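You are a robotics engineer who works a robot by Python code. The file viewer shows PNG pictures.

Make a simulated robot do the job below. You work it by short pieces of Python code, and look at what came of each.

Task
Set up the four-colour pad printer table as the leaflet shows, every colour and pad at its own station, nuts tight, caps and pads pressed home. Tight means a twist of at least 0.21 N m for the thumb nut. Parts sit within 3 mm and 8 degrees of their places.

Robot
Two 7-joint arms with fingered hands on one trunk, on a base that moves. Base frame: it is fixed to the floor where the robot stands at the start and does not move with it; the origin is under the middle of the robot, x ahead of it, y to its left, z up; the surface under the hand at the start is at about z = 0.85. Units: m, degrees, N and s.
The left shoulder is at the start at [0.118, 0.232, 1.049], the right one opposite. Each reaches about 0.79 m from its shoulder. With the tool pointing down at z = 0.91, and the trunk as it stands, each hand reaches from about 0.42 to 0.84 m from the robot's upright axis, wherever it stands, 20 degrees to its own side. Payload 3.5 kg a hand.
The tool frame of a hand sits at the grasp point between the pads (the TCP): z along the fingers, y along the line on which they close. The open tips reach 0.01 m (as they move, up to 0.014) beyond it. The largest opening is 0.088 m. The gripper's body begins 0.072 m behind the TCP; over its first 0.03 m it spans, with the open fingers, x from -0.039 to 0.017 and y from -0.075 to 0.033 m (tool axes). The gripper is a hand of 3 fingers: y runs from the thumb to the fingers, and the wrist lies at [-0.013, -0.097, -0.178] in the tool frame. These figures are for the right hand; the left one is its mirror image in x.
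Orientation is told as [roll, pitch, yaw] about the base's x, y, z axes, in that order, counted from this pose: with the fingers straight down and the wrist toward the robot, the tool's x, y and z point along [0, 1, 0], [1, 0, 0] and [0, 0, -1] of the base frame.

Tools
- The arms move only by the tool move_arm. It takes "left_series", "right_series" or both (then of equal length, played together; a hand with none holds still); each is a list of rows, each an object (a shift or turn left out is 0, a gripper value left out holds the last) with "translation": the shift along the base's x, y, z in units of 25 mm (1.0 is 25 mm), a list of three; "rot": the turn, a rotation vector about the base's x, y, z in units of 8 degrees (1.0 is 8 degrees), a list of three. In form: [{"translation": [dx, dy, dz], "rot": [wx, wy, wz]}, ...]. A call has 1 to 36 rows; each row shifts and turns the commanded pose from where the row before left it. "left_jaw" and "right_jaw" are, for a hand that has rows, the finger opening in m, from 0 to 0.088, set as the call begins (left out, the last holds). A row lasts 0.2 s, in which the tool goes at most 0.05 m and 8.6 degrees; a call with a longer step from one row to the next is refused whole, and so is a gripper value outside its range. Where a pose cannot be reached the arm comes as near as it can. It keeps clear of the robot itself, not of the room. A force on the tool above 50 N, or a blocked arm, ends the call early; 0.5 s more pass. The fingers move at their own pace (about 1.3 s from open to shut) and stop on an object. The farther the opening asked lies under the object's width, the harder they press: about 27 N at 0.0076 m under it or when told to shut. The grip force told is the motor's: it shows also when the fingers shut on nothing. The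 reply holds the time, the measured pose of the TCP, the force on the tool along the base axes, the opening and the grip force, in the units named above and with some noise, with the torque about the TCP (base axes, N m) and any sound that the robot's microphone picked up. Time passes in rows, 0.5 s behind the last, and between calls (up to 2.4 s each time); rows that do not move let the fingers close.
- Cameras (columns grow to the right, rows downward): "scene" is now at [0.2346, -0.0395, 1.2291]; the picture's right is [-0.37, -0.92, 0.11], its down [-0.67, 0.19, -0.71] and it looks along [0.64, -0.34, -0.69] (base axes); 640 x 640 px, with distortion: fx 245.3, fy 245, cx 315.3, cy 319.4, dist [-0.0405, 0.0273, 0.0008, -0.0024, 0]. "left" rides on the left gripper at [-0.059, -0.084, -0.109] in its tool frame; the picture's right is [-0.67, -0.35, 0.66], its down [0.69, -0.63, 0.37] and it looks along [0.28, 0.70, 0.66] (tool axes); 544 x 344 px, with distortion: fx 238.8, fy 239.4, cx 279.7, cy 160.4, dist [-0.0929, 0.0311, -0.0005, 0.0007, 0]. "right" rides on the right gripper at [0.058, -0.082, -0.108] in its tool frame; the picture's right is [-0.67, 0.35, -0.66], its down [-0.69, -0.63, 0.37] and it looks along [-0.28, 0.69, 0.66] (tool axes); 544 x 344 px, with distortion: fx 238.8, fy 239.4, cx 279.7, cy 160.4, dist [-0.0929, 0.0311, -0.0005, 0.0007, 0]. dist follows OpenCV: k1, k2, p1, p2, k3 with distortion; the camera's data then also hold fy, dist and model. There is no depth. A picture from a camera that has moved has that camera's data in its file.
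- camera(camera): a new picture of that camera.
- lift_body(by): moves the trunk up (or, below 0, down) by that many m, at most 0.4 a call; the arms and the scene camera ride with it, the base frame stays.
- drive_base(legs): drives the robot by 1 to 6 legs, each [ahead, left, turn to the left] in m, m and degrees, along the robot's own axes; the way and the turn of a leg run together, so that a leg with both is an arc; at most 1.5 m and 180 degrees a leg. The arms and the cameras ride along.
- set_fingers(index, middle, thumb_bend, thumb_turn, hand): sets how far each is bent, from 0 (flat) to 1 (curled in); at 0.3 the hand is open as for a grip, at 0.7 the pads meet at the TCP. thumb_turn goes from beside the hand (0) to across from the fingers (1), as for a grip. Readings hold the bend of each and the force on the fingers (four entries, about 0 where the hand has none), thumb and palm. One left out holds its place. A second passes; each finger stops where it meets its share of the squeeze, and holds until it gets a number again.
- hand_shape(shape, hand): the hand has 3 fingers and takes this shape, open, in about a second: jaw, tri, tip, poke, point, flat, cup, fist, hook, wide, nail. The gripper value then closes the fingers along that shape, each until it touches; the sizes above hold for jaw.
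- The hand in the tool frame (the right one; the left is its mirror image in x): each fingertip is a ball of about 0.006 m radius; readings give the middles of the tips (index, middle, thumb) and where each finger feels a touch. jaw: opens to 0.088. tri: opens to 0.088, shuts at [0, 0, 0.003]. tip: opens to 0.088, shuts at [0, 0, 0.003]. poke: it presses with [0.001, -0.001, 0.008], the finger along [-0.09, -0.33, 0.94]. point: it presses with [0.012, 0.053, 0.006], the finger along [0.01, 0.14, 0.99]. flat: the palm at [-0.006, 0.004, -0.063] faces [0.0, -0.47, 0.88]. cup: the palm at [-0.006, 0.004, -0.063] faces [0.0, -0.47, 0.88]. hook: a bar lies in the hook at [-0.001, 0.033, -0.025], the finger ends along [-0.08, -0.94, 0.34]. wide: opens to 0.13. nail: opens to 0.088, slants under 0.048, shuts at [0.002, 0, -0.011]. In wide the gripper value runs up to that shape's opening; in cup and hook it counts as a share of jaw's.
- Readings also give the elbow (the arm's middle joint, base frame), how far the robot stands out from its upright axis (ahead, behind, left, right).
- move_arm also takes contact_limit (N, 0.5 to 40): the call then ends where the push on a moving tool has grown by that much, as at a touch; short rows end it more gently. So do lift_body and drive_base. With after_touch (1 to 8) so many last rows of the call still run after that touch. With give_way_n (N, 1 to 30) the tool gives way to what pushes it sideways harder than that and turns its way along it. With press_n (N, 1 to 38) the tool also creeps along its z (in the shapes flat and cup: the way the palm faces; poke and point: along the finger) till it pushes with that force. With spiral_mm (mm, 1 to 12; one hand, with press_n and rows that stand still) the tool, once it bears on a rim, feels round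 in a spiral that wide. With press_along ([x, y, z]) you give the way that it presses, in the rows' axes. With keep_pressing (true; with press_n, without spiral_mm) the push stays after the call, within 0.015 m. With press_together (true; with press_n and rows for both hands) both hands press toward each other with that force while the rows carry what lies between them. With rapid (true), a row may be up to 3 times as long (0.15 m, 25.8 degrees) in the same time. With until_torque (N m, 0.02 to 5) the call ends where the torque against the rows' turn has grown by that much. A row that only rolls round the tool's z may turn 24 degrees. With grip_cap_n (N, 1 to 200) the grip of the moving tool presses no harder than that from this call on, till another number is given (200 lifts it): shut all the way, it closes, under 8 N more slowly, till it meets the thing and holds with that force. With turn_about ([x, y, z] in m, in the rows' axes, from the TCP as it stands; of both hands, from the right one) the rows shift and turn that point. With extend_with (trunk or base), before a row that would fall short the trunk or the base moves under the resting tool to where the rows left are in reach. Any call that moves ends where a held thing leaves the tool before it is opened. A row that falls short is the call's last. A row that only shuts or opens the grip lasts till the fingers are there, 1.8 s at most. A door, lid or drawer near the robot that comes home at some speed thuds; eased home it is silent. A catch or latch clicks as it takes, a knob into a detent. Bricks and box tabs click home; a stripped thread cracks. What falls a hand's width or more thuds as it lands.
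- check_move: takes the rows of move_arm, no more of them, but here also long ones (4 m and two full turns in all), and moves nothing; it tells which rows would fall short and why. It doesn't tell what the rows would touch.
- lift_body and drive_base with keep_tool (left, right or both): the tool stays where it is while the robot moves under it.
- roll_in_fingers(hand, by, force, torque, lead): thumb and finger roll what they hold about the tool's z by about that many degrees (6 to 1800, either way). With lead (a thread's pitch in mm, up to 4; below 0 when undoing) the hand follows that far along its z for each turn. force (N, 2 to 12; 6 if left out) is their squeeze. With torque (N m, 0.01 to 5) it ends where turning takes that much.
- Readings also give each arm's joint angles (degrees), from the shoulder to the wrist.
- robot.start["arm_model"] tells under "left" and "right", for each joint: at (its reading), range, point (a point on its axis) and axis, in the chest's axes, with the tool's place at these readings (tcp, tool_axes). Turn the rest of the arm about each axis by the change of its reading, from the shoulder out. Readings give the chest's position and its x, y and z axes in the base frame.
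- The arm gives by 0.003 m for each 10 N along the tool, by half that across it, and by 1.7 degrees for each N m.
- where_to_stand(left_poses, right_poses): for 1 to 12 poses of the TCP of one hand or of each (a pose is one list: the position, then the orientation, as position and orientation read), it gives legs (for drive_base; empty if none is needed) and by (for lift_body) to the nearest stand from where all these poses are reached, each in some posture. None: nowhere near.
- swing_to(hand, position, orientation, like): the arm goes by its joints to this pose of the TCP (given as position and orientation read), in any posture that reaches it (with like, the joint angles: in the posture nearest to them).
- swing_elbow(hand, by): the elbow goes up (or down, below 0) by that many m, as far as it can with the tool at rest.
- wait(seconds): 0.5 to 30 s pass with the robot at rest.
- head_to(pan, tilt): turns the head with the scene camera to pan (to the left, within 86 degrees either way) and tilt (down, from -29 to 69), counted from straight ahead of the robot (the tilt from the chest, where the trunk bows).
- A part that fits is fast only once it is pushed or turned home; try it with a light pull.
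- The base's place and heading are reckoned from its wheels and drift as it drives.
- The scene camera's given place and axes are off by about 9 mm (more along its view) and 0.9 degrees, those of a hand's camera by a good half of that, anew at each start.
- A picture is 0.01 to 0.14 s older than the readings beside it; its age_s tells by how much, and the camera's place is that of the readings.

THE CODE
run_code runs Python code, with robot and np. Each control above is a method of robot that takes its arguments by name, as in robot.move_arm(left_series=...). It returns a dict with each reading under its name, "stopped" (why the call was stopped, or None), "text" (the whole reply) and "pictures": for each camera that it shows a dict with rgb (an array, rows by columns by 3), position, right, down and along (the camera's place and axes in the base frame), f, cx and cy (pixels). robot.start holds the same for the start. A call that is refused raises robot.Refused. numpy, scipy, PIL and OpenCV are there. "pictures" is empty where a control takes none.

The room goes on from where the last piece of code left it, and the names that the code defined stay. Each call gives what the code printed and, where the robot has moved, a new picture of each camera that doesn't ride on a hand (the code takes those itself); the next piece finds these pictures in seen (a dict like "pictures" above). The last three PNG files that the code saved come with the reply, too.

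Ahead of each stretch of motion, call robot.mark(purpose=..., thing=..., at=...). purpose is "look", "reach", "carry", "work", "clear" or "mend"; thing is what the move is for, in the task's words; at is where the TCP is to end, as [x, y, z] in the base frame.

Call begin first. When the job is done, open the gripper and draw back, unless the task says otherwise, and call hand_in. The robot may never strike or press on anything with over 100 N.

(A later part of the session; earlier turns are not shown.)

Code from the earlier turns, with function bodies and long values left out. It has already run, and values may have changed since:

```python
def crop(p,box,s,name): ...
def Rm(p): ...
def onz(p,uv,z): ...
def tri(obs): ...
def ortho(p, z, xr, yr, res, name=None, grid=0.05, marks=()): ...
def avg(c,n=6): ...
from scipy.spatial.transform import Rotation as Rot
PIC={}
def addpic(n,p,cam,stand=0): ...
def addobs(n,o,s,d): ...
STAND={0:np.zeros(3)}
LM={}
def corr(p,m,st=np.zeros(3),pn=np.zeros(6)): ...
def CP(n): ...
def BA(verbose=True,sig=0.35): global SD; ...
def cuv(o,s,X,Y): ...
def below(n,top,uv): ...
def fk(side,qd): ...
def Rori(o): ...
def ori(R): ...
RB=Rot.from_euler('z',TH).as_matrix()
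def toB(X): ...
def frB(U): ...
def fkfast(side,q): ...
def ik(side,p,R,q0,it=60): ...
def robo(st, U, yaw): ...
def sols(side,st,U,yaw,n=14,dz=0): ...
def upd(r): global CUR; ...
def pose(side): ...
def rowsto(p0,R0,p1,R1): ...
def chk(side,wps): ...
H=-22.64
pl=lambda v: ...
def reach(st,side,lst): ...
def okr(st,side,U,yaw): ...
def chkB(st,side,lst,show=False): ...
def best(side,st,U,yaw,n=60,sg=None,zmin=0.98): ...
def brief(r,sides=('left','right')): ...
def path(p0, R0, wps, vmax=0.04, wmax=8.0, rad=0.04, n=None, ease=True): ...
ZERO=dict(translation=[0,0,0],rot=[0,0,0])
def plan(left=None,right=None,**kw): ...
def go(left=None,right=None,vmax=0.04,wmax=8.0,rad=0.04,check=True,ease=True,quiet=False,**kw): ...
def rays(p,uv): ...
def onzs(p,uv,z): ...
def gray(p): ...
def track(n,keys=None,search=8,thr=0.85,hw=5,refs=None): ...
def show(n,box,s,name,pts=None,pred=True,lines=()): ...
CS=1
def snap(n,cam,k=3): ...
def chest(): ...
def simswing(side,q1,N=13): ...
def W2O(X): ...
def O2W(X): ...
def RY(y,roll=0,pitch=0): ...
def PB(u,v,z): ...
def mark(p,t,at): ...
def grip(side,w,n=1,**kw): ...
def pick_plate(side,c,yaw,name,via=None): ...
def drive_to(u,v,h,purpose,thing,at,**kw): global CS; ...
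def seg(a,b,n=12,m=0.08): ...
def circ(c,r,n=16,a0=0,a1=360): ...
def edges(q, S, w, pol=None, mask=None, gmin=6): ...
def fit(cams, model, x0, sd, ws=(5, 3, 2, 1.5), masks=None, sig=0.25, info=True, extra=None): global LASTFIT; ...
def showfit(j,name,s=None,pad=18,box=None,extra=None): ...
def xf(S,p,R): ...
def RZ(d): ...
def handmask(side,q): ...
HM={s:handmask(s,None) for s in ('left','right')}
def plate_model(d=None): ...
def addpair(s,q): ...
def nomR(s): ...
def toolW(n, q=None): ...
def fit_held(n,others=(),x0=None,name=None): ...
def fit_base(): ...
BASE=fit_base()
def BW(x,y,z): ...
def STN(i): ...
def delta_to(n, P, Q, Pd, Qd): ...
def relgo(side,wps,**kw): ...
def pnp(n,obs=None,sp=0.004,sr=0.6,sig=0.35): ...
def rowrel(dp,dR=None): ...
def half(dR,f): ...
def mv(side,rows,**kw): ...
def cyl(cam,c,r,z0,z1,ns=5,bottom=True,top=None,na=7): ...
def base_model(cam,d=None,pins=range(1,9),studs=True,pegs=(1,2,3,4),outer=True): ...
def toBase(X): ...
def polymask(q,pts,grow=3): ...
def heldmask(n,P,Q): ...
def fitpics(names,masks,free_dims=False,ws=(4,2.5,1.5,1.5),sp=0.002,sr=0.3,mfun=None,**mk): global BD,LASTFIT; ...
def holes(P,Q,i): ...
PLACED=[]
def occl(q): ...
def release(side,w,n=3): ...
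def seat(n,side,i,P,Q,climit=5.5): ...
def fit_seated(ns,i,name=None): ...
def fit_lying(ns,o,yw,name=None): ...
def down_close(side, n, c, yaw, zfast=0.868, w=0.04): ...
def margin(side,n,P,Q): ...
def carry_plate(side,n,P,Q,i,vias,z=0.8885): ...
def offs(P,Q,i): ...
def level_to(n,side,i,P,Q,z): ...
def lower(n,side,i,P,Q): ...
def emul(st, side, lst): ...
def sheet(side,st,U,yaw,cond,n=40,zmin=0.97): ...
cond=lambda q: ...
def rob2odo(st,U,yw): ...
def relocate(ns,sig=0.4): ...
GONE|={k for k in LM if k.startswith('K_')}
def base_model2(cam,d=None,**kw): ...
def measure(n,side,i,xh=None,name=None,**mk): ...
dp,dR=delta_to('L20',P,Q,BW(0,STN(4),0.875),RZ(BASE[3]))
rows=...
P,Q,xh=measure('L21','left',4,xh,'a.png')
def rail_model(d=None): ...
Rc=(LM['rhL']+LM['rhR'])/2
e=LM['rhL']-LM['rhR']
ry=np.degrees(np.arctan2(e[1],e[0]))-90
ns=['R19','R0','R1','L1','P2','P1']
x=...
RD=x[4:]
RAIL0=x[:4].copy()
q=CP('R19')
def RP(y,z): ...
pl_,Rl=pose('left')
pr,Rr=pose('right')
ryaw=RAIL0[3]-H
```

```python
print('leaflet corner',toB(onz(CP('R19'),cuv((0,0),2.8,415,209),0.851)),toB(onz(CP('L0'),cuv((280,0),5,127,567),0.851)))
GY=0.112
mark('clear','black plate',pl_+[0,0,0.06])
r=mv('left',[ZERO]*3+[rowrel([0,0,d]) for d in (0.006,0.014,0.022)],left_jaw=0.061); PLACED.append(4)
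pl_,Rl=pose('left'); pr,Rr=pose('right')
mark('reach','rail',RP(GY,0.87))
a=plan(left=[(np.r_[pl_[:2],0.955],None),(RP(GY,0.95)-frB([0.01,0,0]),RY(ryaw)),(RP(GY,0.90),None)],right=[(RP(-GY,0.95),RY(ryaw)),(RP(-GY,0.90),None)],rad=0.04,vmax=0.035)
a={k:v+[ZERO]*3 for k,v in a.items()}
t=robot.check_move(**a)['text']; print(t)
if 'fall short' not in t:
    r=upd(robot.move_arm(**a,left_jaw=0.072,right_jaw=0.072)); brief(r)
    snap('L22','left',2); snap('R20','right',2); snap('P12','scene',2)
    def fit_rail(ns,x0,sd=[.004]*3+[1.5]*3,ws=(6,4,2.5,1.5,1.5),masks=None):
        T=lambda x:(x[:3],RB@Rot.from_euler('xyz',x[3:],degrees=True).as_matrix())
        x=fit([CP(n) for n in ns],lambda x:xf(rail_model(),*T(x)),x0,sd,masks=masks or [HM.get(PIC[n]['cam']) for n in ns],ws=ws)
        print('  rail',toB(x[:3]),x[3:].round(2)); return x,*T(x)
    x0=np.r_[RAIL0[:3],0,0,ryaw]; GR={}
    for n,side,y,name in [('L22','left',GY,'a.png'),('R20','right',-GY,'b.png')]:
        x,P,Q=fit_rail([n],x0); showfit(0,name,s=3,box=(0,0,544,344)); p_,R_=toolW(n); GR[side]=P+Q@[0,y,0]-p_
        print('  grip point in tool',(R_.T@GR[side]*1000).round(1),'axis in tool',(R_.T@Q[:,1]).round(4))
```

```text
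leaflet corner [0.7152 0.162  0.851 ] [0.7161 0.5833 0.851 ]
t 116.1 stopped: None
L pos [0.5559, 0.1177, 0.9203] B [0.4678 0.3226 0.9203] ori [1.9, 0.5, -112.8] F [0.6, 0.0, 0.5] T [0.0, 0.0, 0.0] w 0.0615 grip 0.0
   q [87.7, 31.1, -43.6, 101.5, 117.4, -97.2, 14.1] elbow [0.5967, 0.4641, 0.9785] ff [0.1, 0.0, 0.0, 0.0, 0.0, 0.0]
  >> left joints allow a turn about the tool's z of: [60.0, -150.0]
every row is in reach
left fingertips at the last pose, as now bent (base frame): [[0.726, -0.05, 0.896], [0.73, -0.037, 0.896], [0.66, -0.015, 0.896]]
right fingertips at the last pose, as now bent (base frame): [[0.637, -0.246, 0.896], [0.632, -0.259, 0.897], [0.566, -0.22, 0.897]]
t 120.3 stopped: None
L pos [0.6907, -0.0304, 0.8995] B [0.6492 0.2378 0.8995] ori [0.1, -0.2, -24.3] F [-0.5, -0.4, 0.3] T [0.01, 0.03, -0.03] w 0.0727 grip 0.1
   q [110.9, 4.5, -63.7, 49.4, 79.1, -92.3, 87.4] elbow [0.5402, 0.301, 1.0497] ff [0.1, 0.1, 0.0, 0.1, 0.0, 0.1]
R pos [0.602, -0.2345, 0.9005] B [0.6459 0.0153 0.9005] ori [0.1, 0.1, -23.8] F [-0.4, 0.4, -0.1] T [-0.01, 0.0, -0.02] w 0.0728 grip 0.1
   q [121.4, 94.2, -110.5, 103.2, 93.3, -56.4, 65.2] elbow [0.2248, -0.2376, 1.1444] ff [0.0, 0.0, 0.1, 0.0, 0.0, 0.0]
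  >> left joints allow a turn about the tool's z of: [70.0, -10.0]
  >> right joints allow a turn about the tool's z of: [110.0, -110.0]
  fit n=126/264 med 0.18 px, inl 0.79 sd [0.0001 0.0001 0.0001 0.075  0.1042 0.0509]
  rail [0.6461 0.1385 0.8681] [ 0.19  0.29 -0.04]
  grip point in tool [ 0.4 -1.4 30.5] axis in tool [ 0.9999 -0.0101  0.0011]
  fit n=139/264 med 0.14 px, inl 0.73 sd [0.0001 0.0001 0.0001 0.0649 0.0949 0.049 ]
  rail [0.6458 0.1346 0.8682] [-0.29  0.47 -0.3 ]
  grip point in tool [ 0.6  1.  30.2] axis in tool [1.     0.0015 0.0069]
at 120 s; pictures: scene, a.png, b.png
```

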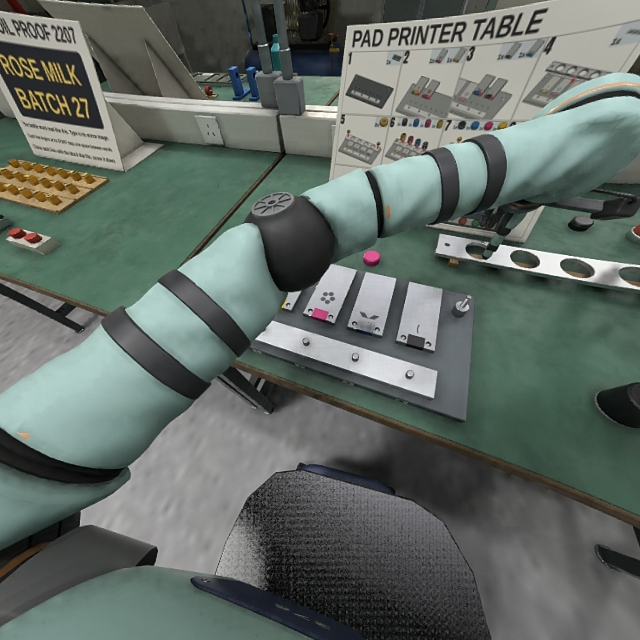

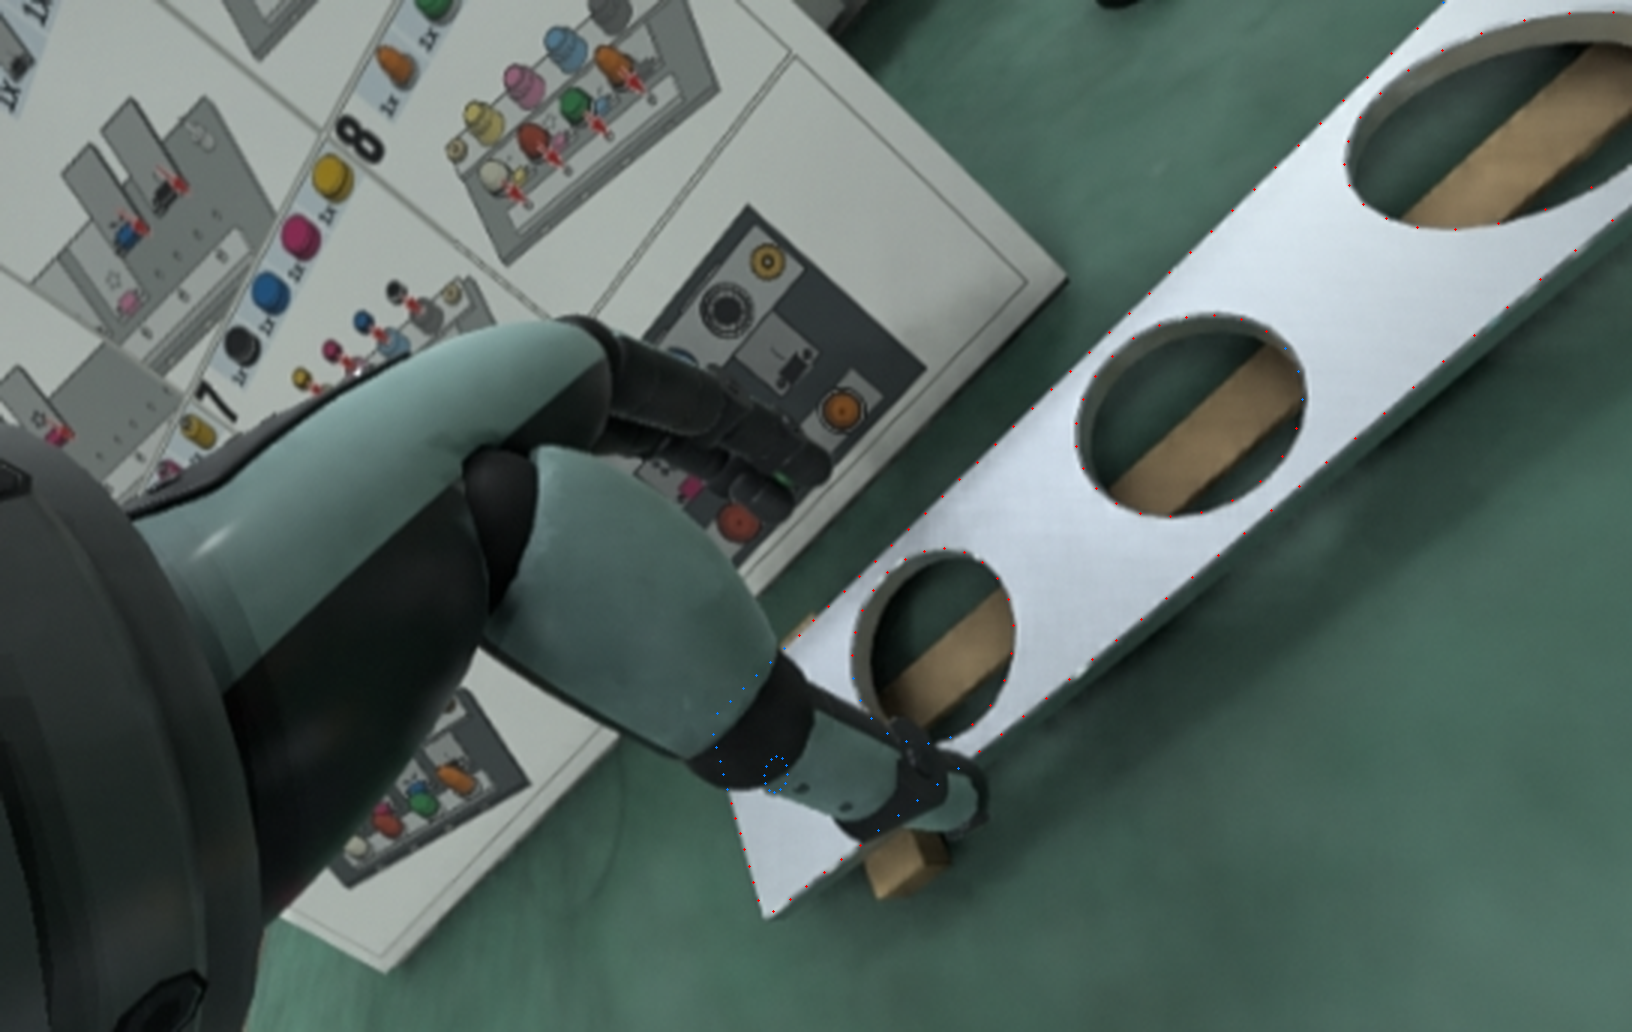

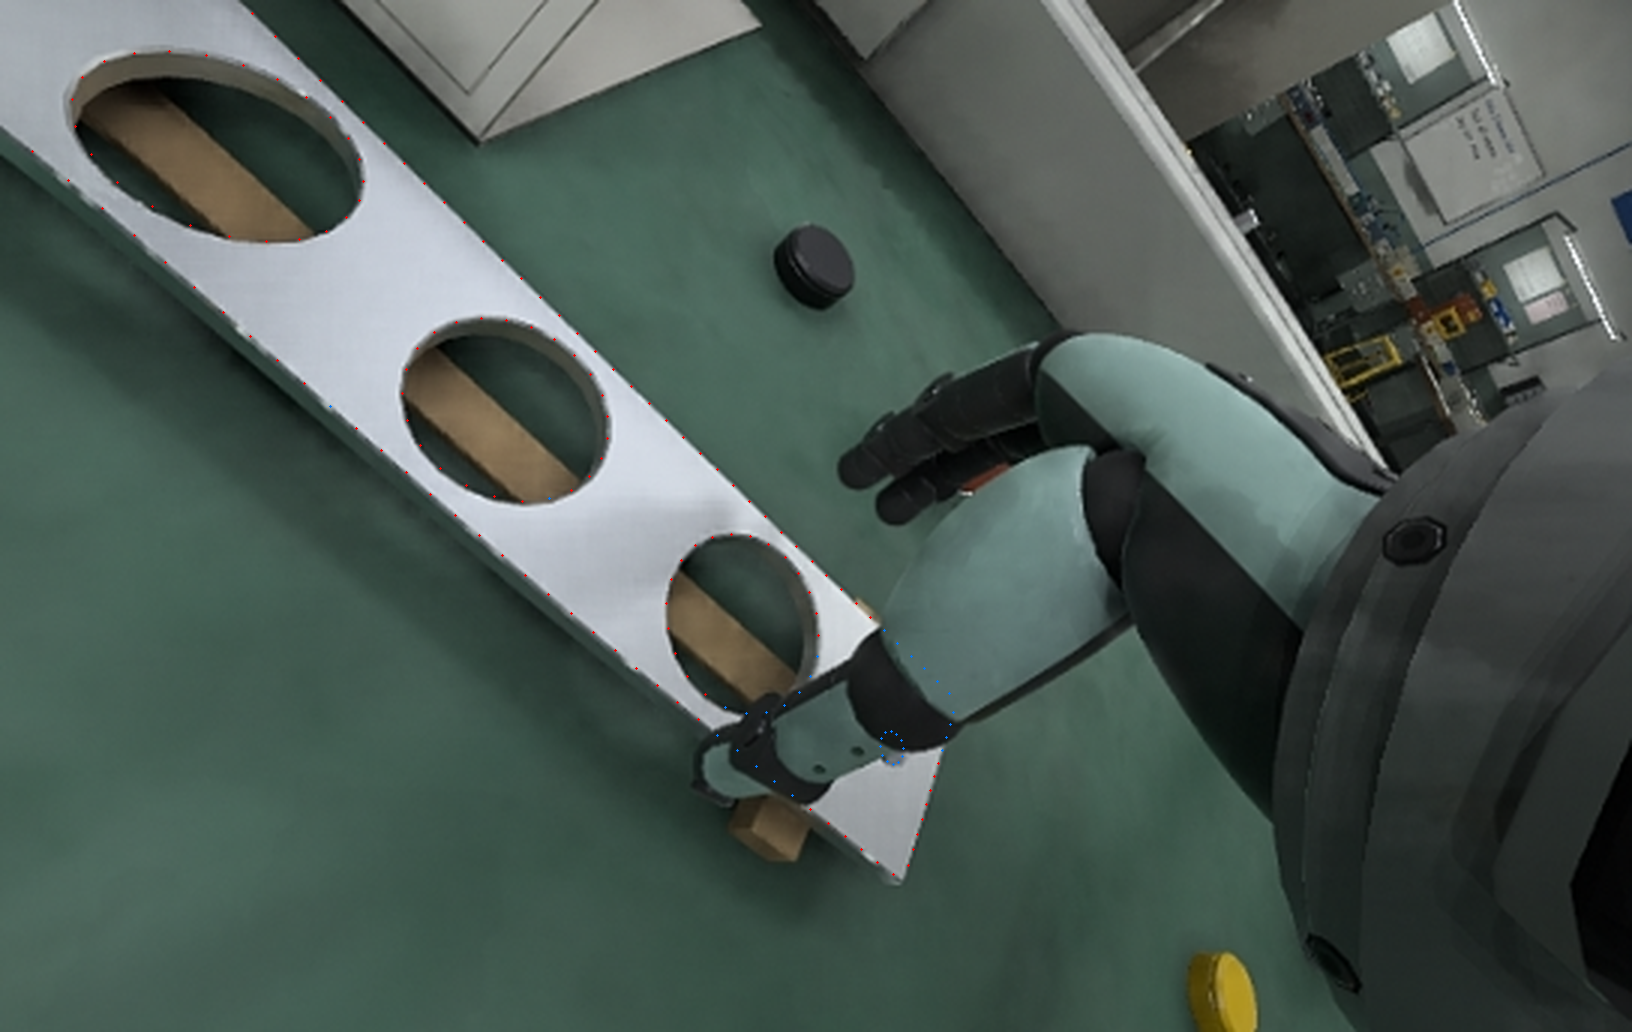

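```python
def mv2(lrows,rrows,**kw):
    r=upd(robot.move_arm(left_series=lrows,right_series=rrows,**kw)); brief(r); return r
Zo=RZ(-np.degrees(STAND[CS][2])); fw=frB([1,0,0])
dl=Zo@(GR['left']+fw*0.001+[0,0,-0.0004]); dr=Zo@(GR['right']+fw*0.001+[0,0,-0.0004]); print(dl,dr)
pr_=[0.15,0.3,0.3,0.17,0.08]
r=mv2([rowrel(dl*f) for f in pr_]+[ZERO]*3,[rowrel(dr*f) for f in pr_]+[ZERO]*3)
def rail_in_hands(nl,nr,x0,names=('a.png','b.png')):
    out={}
    for n,side,y,name in [(nl,'left',GY,names[0]),(nr,'right',-GY,names[1])]:
        snap(n,side,2); x,P,Q=fit_rail([n],x0)
        if name: showfit(0,name,s=3,box=(0,0,544,344))
        p_,R_=toolW(n); g=P+Q@[0,y,0]-p_; out[side]=(x,P,Q,g)
        print('  ',side,'grip point in tool',(R_.T@g*1000).round(1),'axis in tool',(R_.T@Q[:,1]).round(4),'margin',margin(side,n,P,Q))
    return out
o=rail_in_hands('L23','R21',x0)
```

```text
[-0.      0.0006 -0.0309] [ 0.002  -0.0001 -0.0306]
t 122.0 stopped: None
L pos [0.6926, -0.03, 0.8687] B [0.6508 0.2389 0.8687] ori [0.0, -0.1, -24.2] F [-0.7, 0.1, 0.6] T [-0.01, -0.02, 0.02] w 0.0727 grip 0.1
   q [108.1, 3.9, -65.2, 49.8, 76.1, -89.7, 87.8] elbow [0.5412, 0.3031, 1.0295] ff [0.0, 0.1, 0.0, 0.1, 0.1, 0.0]
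R pos [0.6048, -0.2365, 0.8695] B [0.6492 0.0145 0.8695] ori [0.1, 0.1, -23.8] F [-0.3, 0.0, 0.3] T [-0.02, -0.01, -0.02] w 0.0728 grip 0.1
   q [121.1, 92.3, -115.4, 103.1, 88.2, -50.6, 67.5] elbow [0.2373, -0.2382, 1.1409] ff [0.0, 0.1, 0.0, 0.0, 0.1, 0.0]
  >> left joints allow a turn about the tool's z of: [70.0, -10.0]
  >> right joints allow a turn about the tool's z of: [110.0, -110.0]
  fit n=101/264 med 0.17 px, inl 0.77 sd [0.0001 0.0001 0.0002 0.0843 0.1049 0.0605]
  rail [0.6471 0.1365 0.8687] [ 0.08  0.23 -0.05]
   left grip point in tool [-0.  -1.3 -0.8] axis in tool [ 1.     -0.0096  0.0016] margin [4.44, 3.4, 4.79]
  fit n=119/264 med 0.16 px, inl 0.76 sd [0.0001 0.0001 0.0002 0.0688 0.1021 0.05  ]
  rail [0.6456 0.1364 0.8676] [-0.44  0.21 -0.45]
   right grip point in tool [ 0.  -1.4 -0.4] axis in tool [1.     0.0035 0.0089] margin [3.99, 3.42, 3.74]
at 122 s; pictures: scene, a.png, b.png
```

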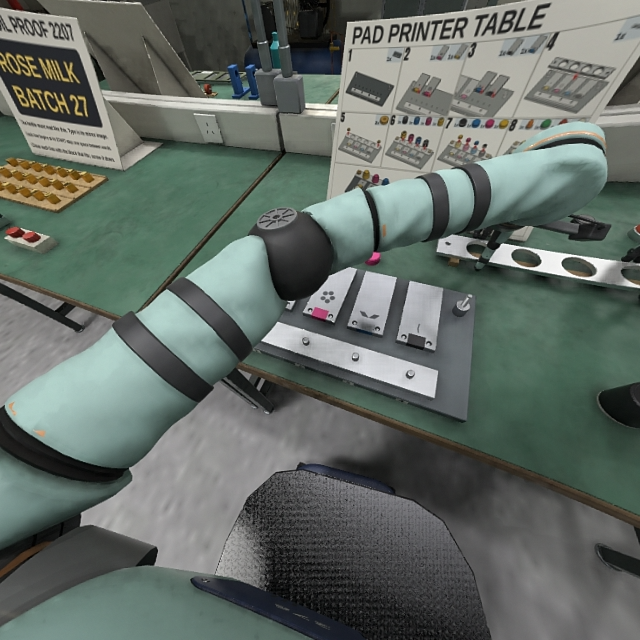

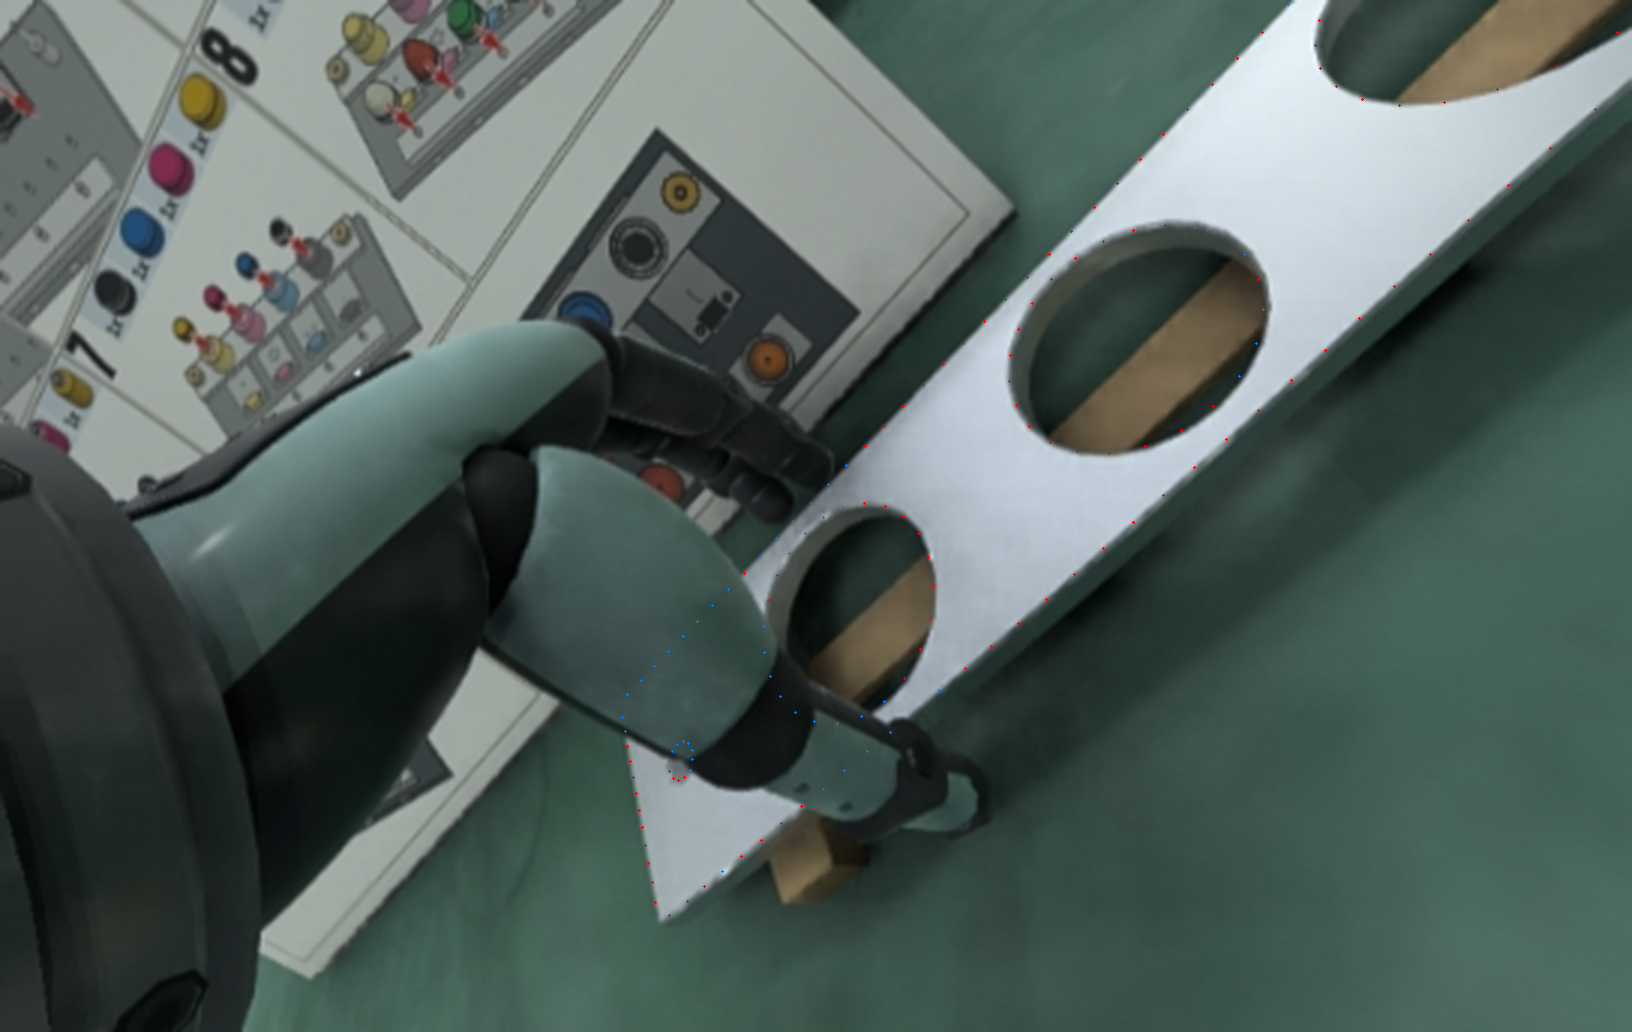

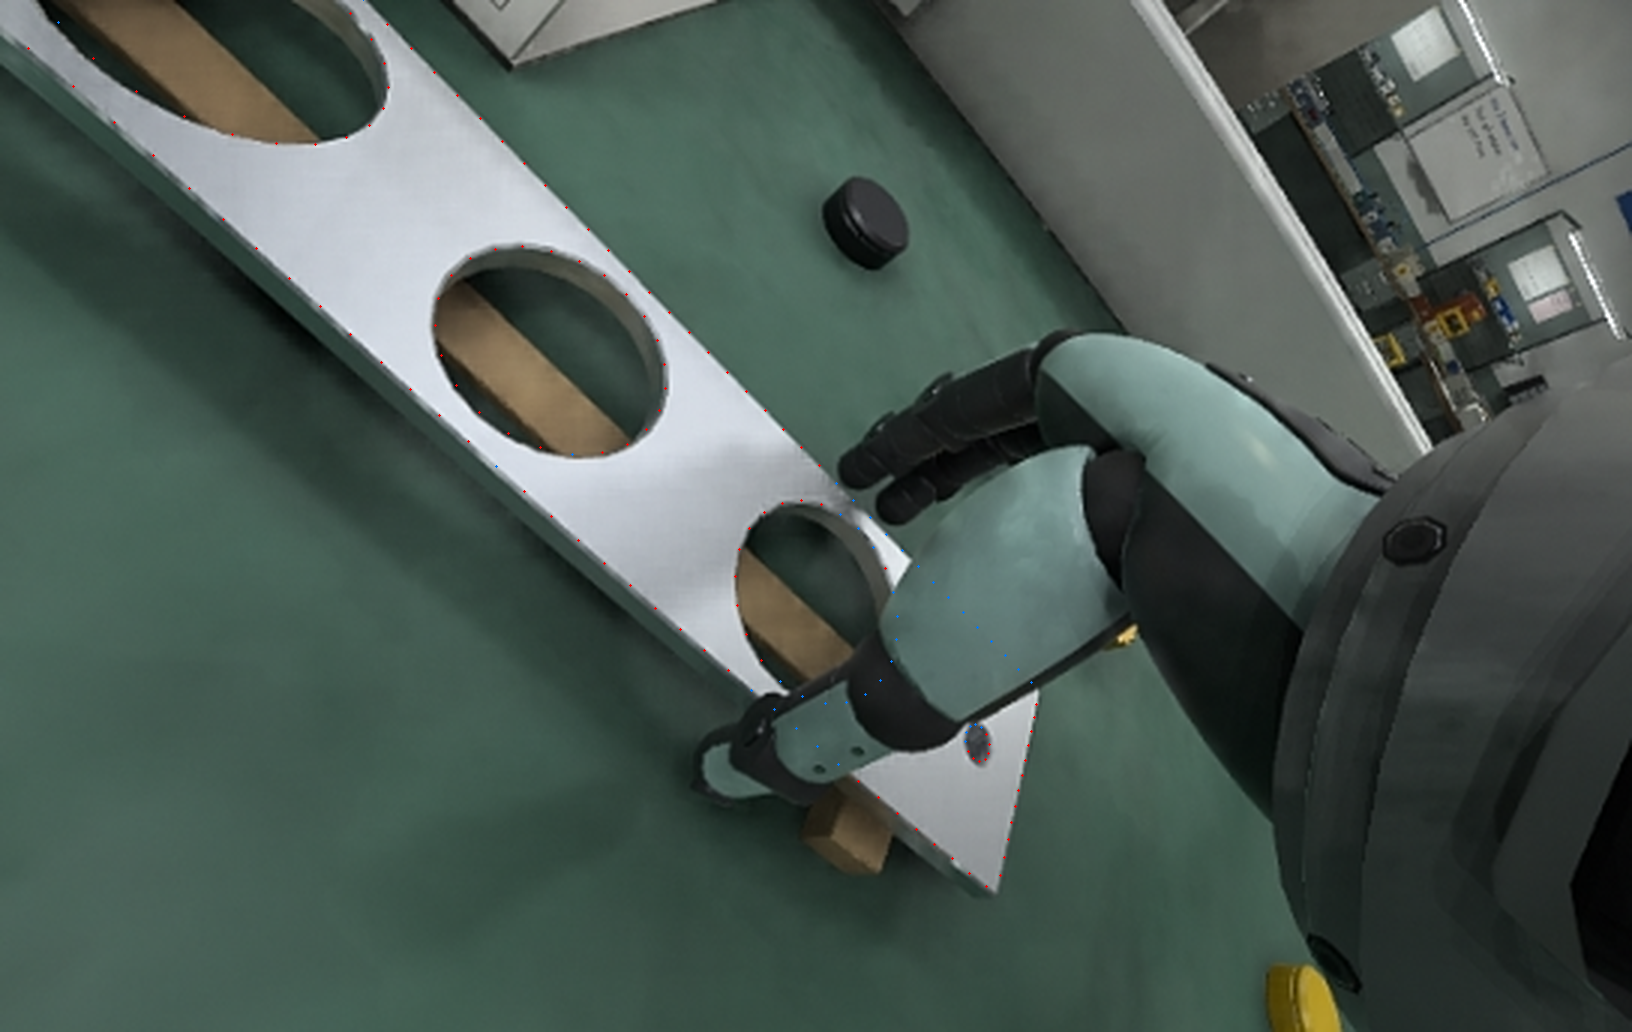

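```python
r=mv2([rowrel([0,0,0.0006])]+[ZERO]*5,[ZERO]*6,left_jaw=0.046,right_jaw=0.046); print(r['left_fingertips'],r['right_fingertips'])
o=rail_in_hands('L24','R22',x0,(None,None))
if min(r['left_finger_force'],r['right_finger_force'])>8:
    mark('carry','rail',W2O(BW(0.078,GY,0.89)))
    up=[rowrel([0,0,d]) for d in (0.002,0.005,0.008)]
    r=mv2(up,up); o=rail_in_hands('L25','R23',x0+[0,0,0.015,0,0,0])
GONE|={'rFL','rFR','rBL','rBR','rhL','rhR'}
```

```text
t 124.3 stopped: None
L pos [0.694, -0.0299, 0.8688] B [0.652  0.2396 0.8688] ori [0.0, -0.1, -24.2] F [1.3, -0.8, 0.1] T [0.02, -0.01, -0.02] w 0.049 grip 17.1
   q [108.2, 4.0, -65.1, 49.9, 76.2, -89.8, 87.8] elbow [0.5407, 0.3051, 1.031] ff [11.9, 7.9, 0.0, 0.1, 19.4, 0.0]
R pos [0.6049, -0.2365, 0.8691] B [0.6493 0.0146 0.8691] ori [0.1, 0.1, -23.8] F [0.1, -0.1, -0.9] T [0.02, 0.05, 0.04] w 0.0517 grip 24.9
   q [121.1, 92.4, -115.4, 103.1, 88.2, -50.6, 67.5] elbow [0.2339, -0.2393, 1.1392] ff [15.4, 8.7, 0.1, 0.0, 24.3, 0.0]
  >> left joints allow a turn about the tool's z of: [70.0, -10.0]
  >> right joints allow a turn about the tool's z of: [110.0, -110.0]
[[-0.0048, 0.0325, 0.0035], [0.0084, 0.0323, 0.0023], [0.0002, -0.0323, 0.0035]] [[0.0051, 0.0324, 0.0036], [-0.0089, 0.0316, 0.0034], [0.0005, -0.031, 0.0033]]
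  fit n=100/264 med 0.14 px, inl 0.78 sd [0.0001 0.0001 0.0002 0.0702 0.1067 0.0513]
  rail [0.6485 0.1366 0.8692] [ 0.05  0.19 -0.02]
   left grip point in tool [ 0.  -0.3 -0.3] axis in tool [ 0.9999 -0.0109  0.0025] margin [3.54, 2.31, 3.99]
  fit n=113/264 med 0.13 px, inl 0.76 sd [0.0001 0.0001 0.0002 0.0665 0.0987 0.0507]
  rail [0.6469 0.1365 0.8679] [-0.27  0.38 -0.26]
   right grip point in tool [ 0.1  0.1 -0.7] axis in tool [1.     0.0006 0.006 ] margin [4.12, 4.01, 4.15]
t 125.4 stopped: None
L pos [0.6939, -0.0299, 0.8824] B [0.6519 0.2395 0.8824] ori [0.0, -0.1, -24.2] F [1.2, 0.0, -1.8] T [-0.03, -0.03, 0.0] w 0.0502 grip 18.2
   q [109.4, 4.1, -64.0, 49.5, 77.4, -91.2, 87.5] elbow [0.5412, 0.3042, 1.0415] ff [13.0, 7.4, 0.0, 0.0, 20.6, 0.0]
R pos [0.6025, -0.2366, 0.8839] B [0.6471 0.0136 0.8839] ori [0.1, 0.1, -23.8] F [-0.2, 0.4, -2.2] T [-0.01, 0.01, -0.02] w 0.0514 grip 21.8
   q [122.7, 93.3, -114.5, 103.3, 90.8, -53.1, 66.3] elbow [0.2278, -0.2382, 1.1417] ff [10.4, 5.7, 0.0, 0.0, 16.0, 0.0]
  >> left joints allow a turn about the tool's z of: [70.0, -10.0]
  >> right joints allow a turn about the tool's z of: [110.0, -110.0]
  fit n=100/264 med 0.17 px, inl 0.77 sd [0.0001 0.0001 0.0002 0.0744 0.1001 0.0537]
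  rail [0.6478 0.1373 0.8845] [-0.23  0.55 -0.15]
   left grip point in tool [ 0.1 -0.6 -0.1] axis in tool [ 1.     -0.0065  0.0066] margin [3.3, 2.69, 2.23]
  fit n=116/264 med 0.14 px, inl 0.77 sd [0.0001 0.0001 0.0002 0.0752 0.1036 0.0536]
  rail [0.646  0.1346 0.8816] [-0.58  0.64 -0.48]
   right grip point in tool [ 0.2  0.1 -0.5] axis in tool [0.9999 0.0041 0.0122] margin [3.73, 3.51, 4.14]
at 125 s; pictures: scene, a.png, b.png
```

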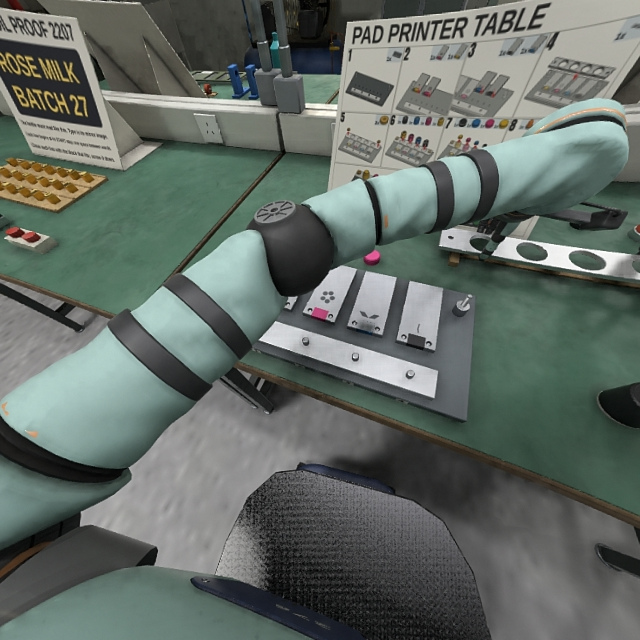

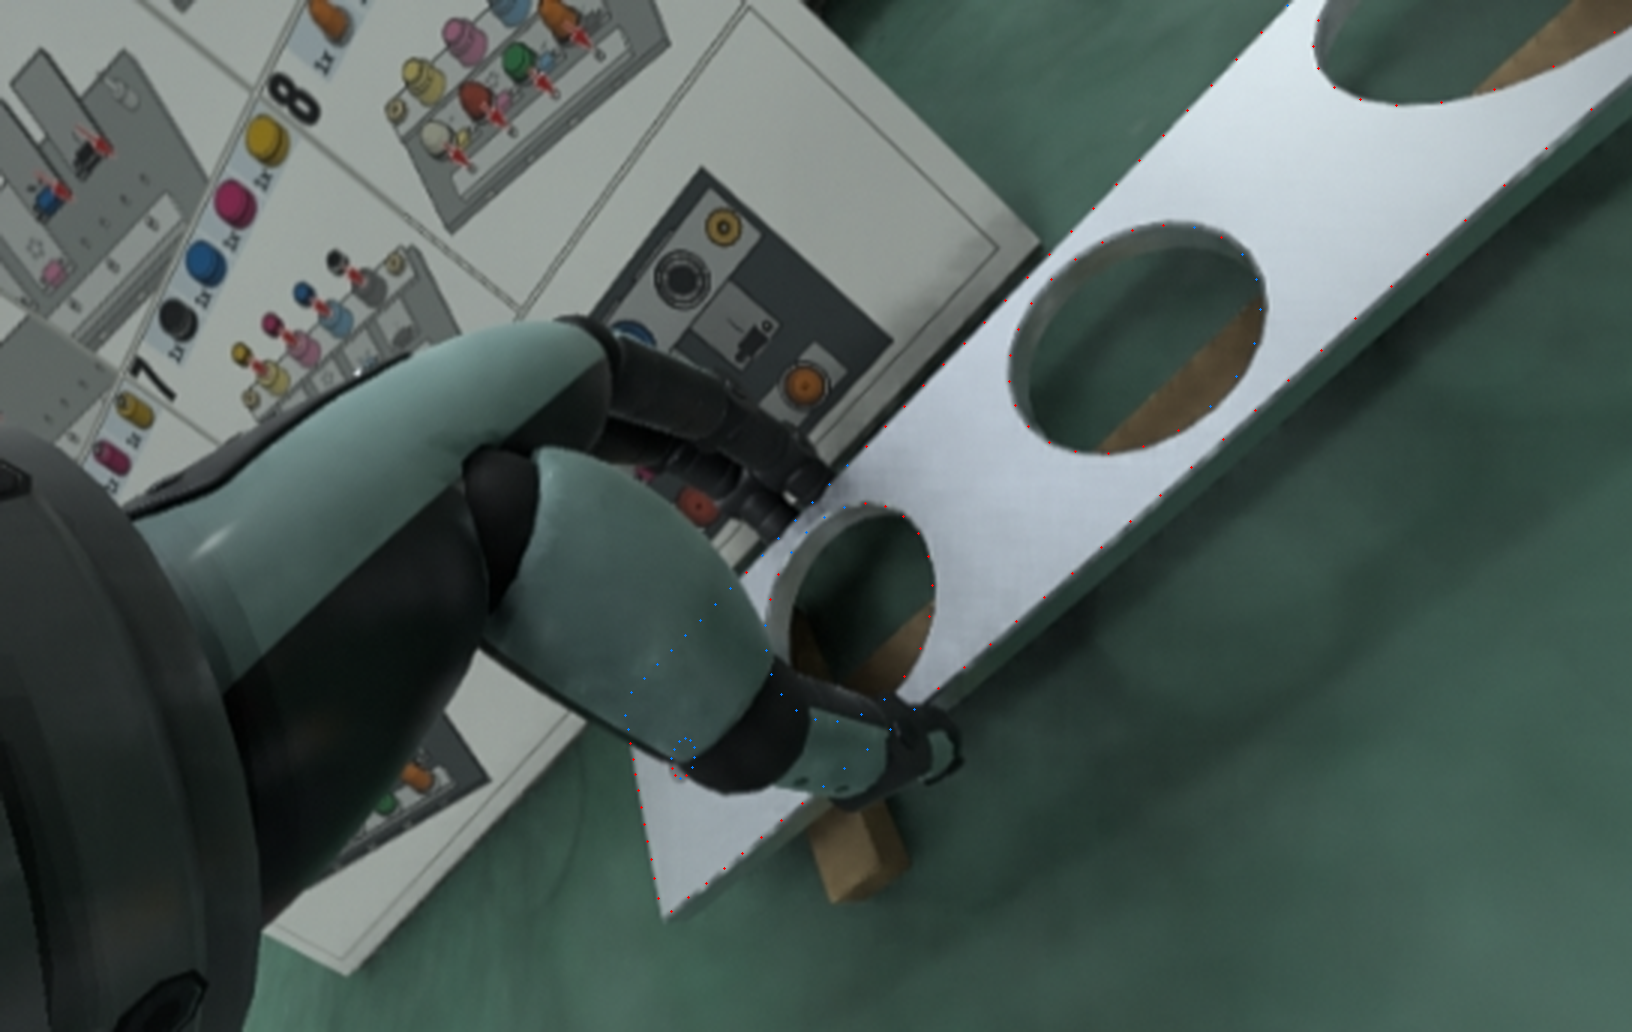

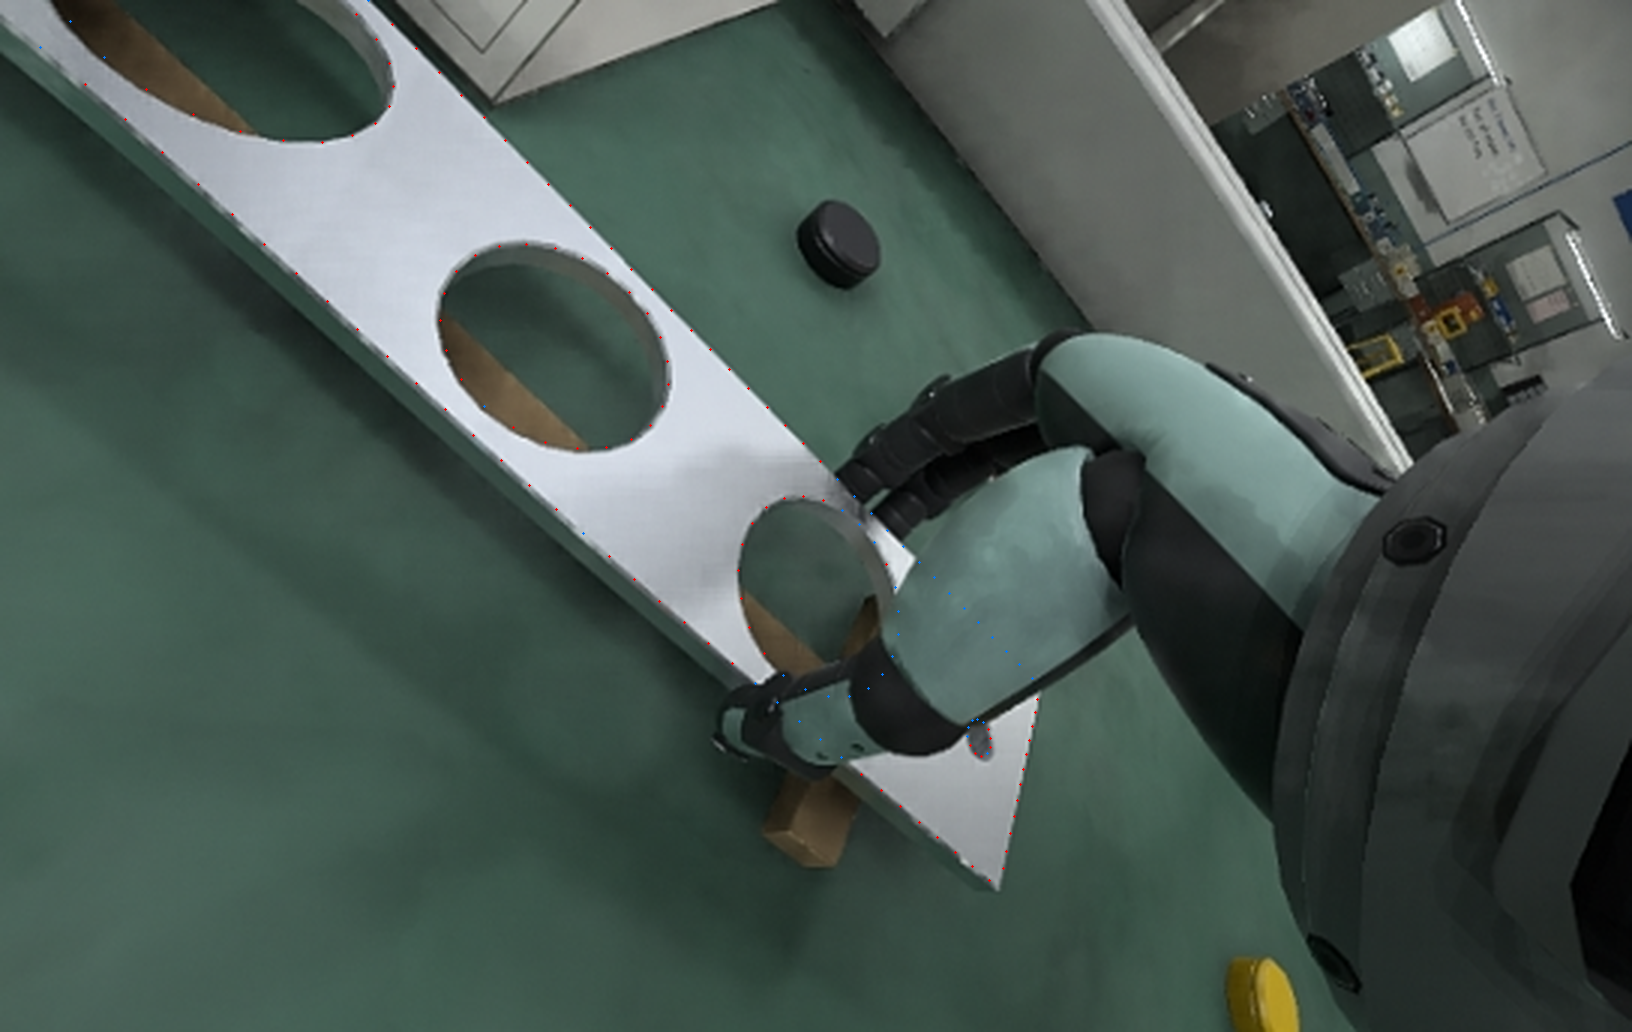

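```python
cur=np.r_[frB([0.6468,0.136,0])[:2],0.883]; tgt=BW(0.078,0,0.9175); d=Zo@(tgt-cur); print(d)
rows=path(np.zeros(3),np.eye(3),[([0,0,0.06],None),(np.r_[d[:2],0.06],None),(d,None)],rad=0.03,vmax=0.025)+[ZERO]*3
t=robot.check_move(left_series=rows,right_series=rows)['text']; print(len(rows),t)
if 'fall short' not in t:
    r=mv2(rows,rows); x0=np.r_[tgt,0,0,0]
    o=rail_in_hands('L26','R24',x0); snap('P13','scene',2); crop(PIC['P13']['p'],(200,170,520,420),5,'c.png')
```

```text
[-0.0193  0.3436  0.0345]
22 every row is in reach
left fingertips at the last pose, as now bent (base frame): [[0.701, 0.296, 0.916], [0.708, 0.31, 0.916], [0.645, 0.327, 0.917]]
right fingertips at the last pose, as now bent (base frame): [[0.616, 0.099, 0.916], [0.611, 0.086, 0.916], [0.555, 0.121, 0.916]]
t 130.3 stopped: None
L pos [0.6743, 0.3159, 0.9199] B [0.5007 0.5511 0.9199] ori [-0.1, -0.1, -24.2] F [0.8, 1.7, -1.7] T [0.0, -0.03, 0.03] w 0.0513 grip 17.7
   q [85.1, 70.4, -50.3, 126.5, 95.2, -101.5, 97.3] elbow [0.563, 0.6522, 1.0508] ff [9.6, 5.9, 0.0, 0.0, 15.1, 0.0]
R pos [0.585, 0.1103, 0.9199] B [0.4975 0.327  0.9199] ori [0.0, 0.1, -23.8] F [-0.5, -0.8, -1.5] T [0.05, 0.0, 0.02] w 0.0502 grip 14.6
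   q [140.5, 51.9, -108.9, 124.5, 99.6, -82.2, 136.2] elbow [0.3784, -0.0939, 1.2316] ff [9.2, 5.7, 0.0, 0.1, 15.2, 0.0]
  >> left joints allow a turn about the tool's z of: [120.0, -100.0]
  >> right joints allow a turn about the tool's z of: [70.0, -150.0]
  fit n=103/264 med 0.16 px, inl 0.79 sd [0.0001 0.0001 0.0002 0.0709 0.1077 0.0538]
  rail [0.492  0.4451 0.9187] [0.32 0.5  0.53]
   left grip point in tool [ 0.  -0.9  0.2] axis in tool [ 0.9998 -0.0185 -0.0051] margin [2.04, 2.41, 1.91]
  fit n=115/264 med 0.13 px, inl 0.83 sd [0.0001 0.0001 0.0002 0.069  0.1012 0.0469]
  rail [0.4917 0.4443 0.9171] [-0.18  0.63  0.08]
   right grip point in tool [-0.1 -0.1 -0.4] axis in tool [ 1.     -0.0055  0.0032] margin [3.7, 2.35, 4.02]
at 130 s; pictures: scene, a.png, b.png, c.png
```

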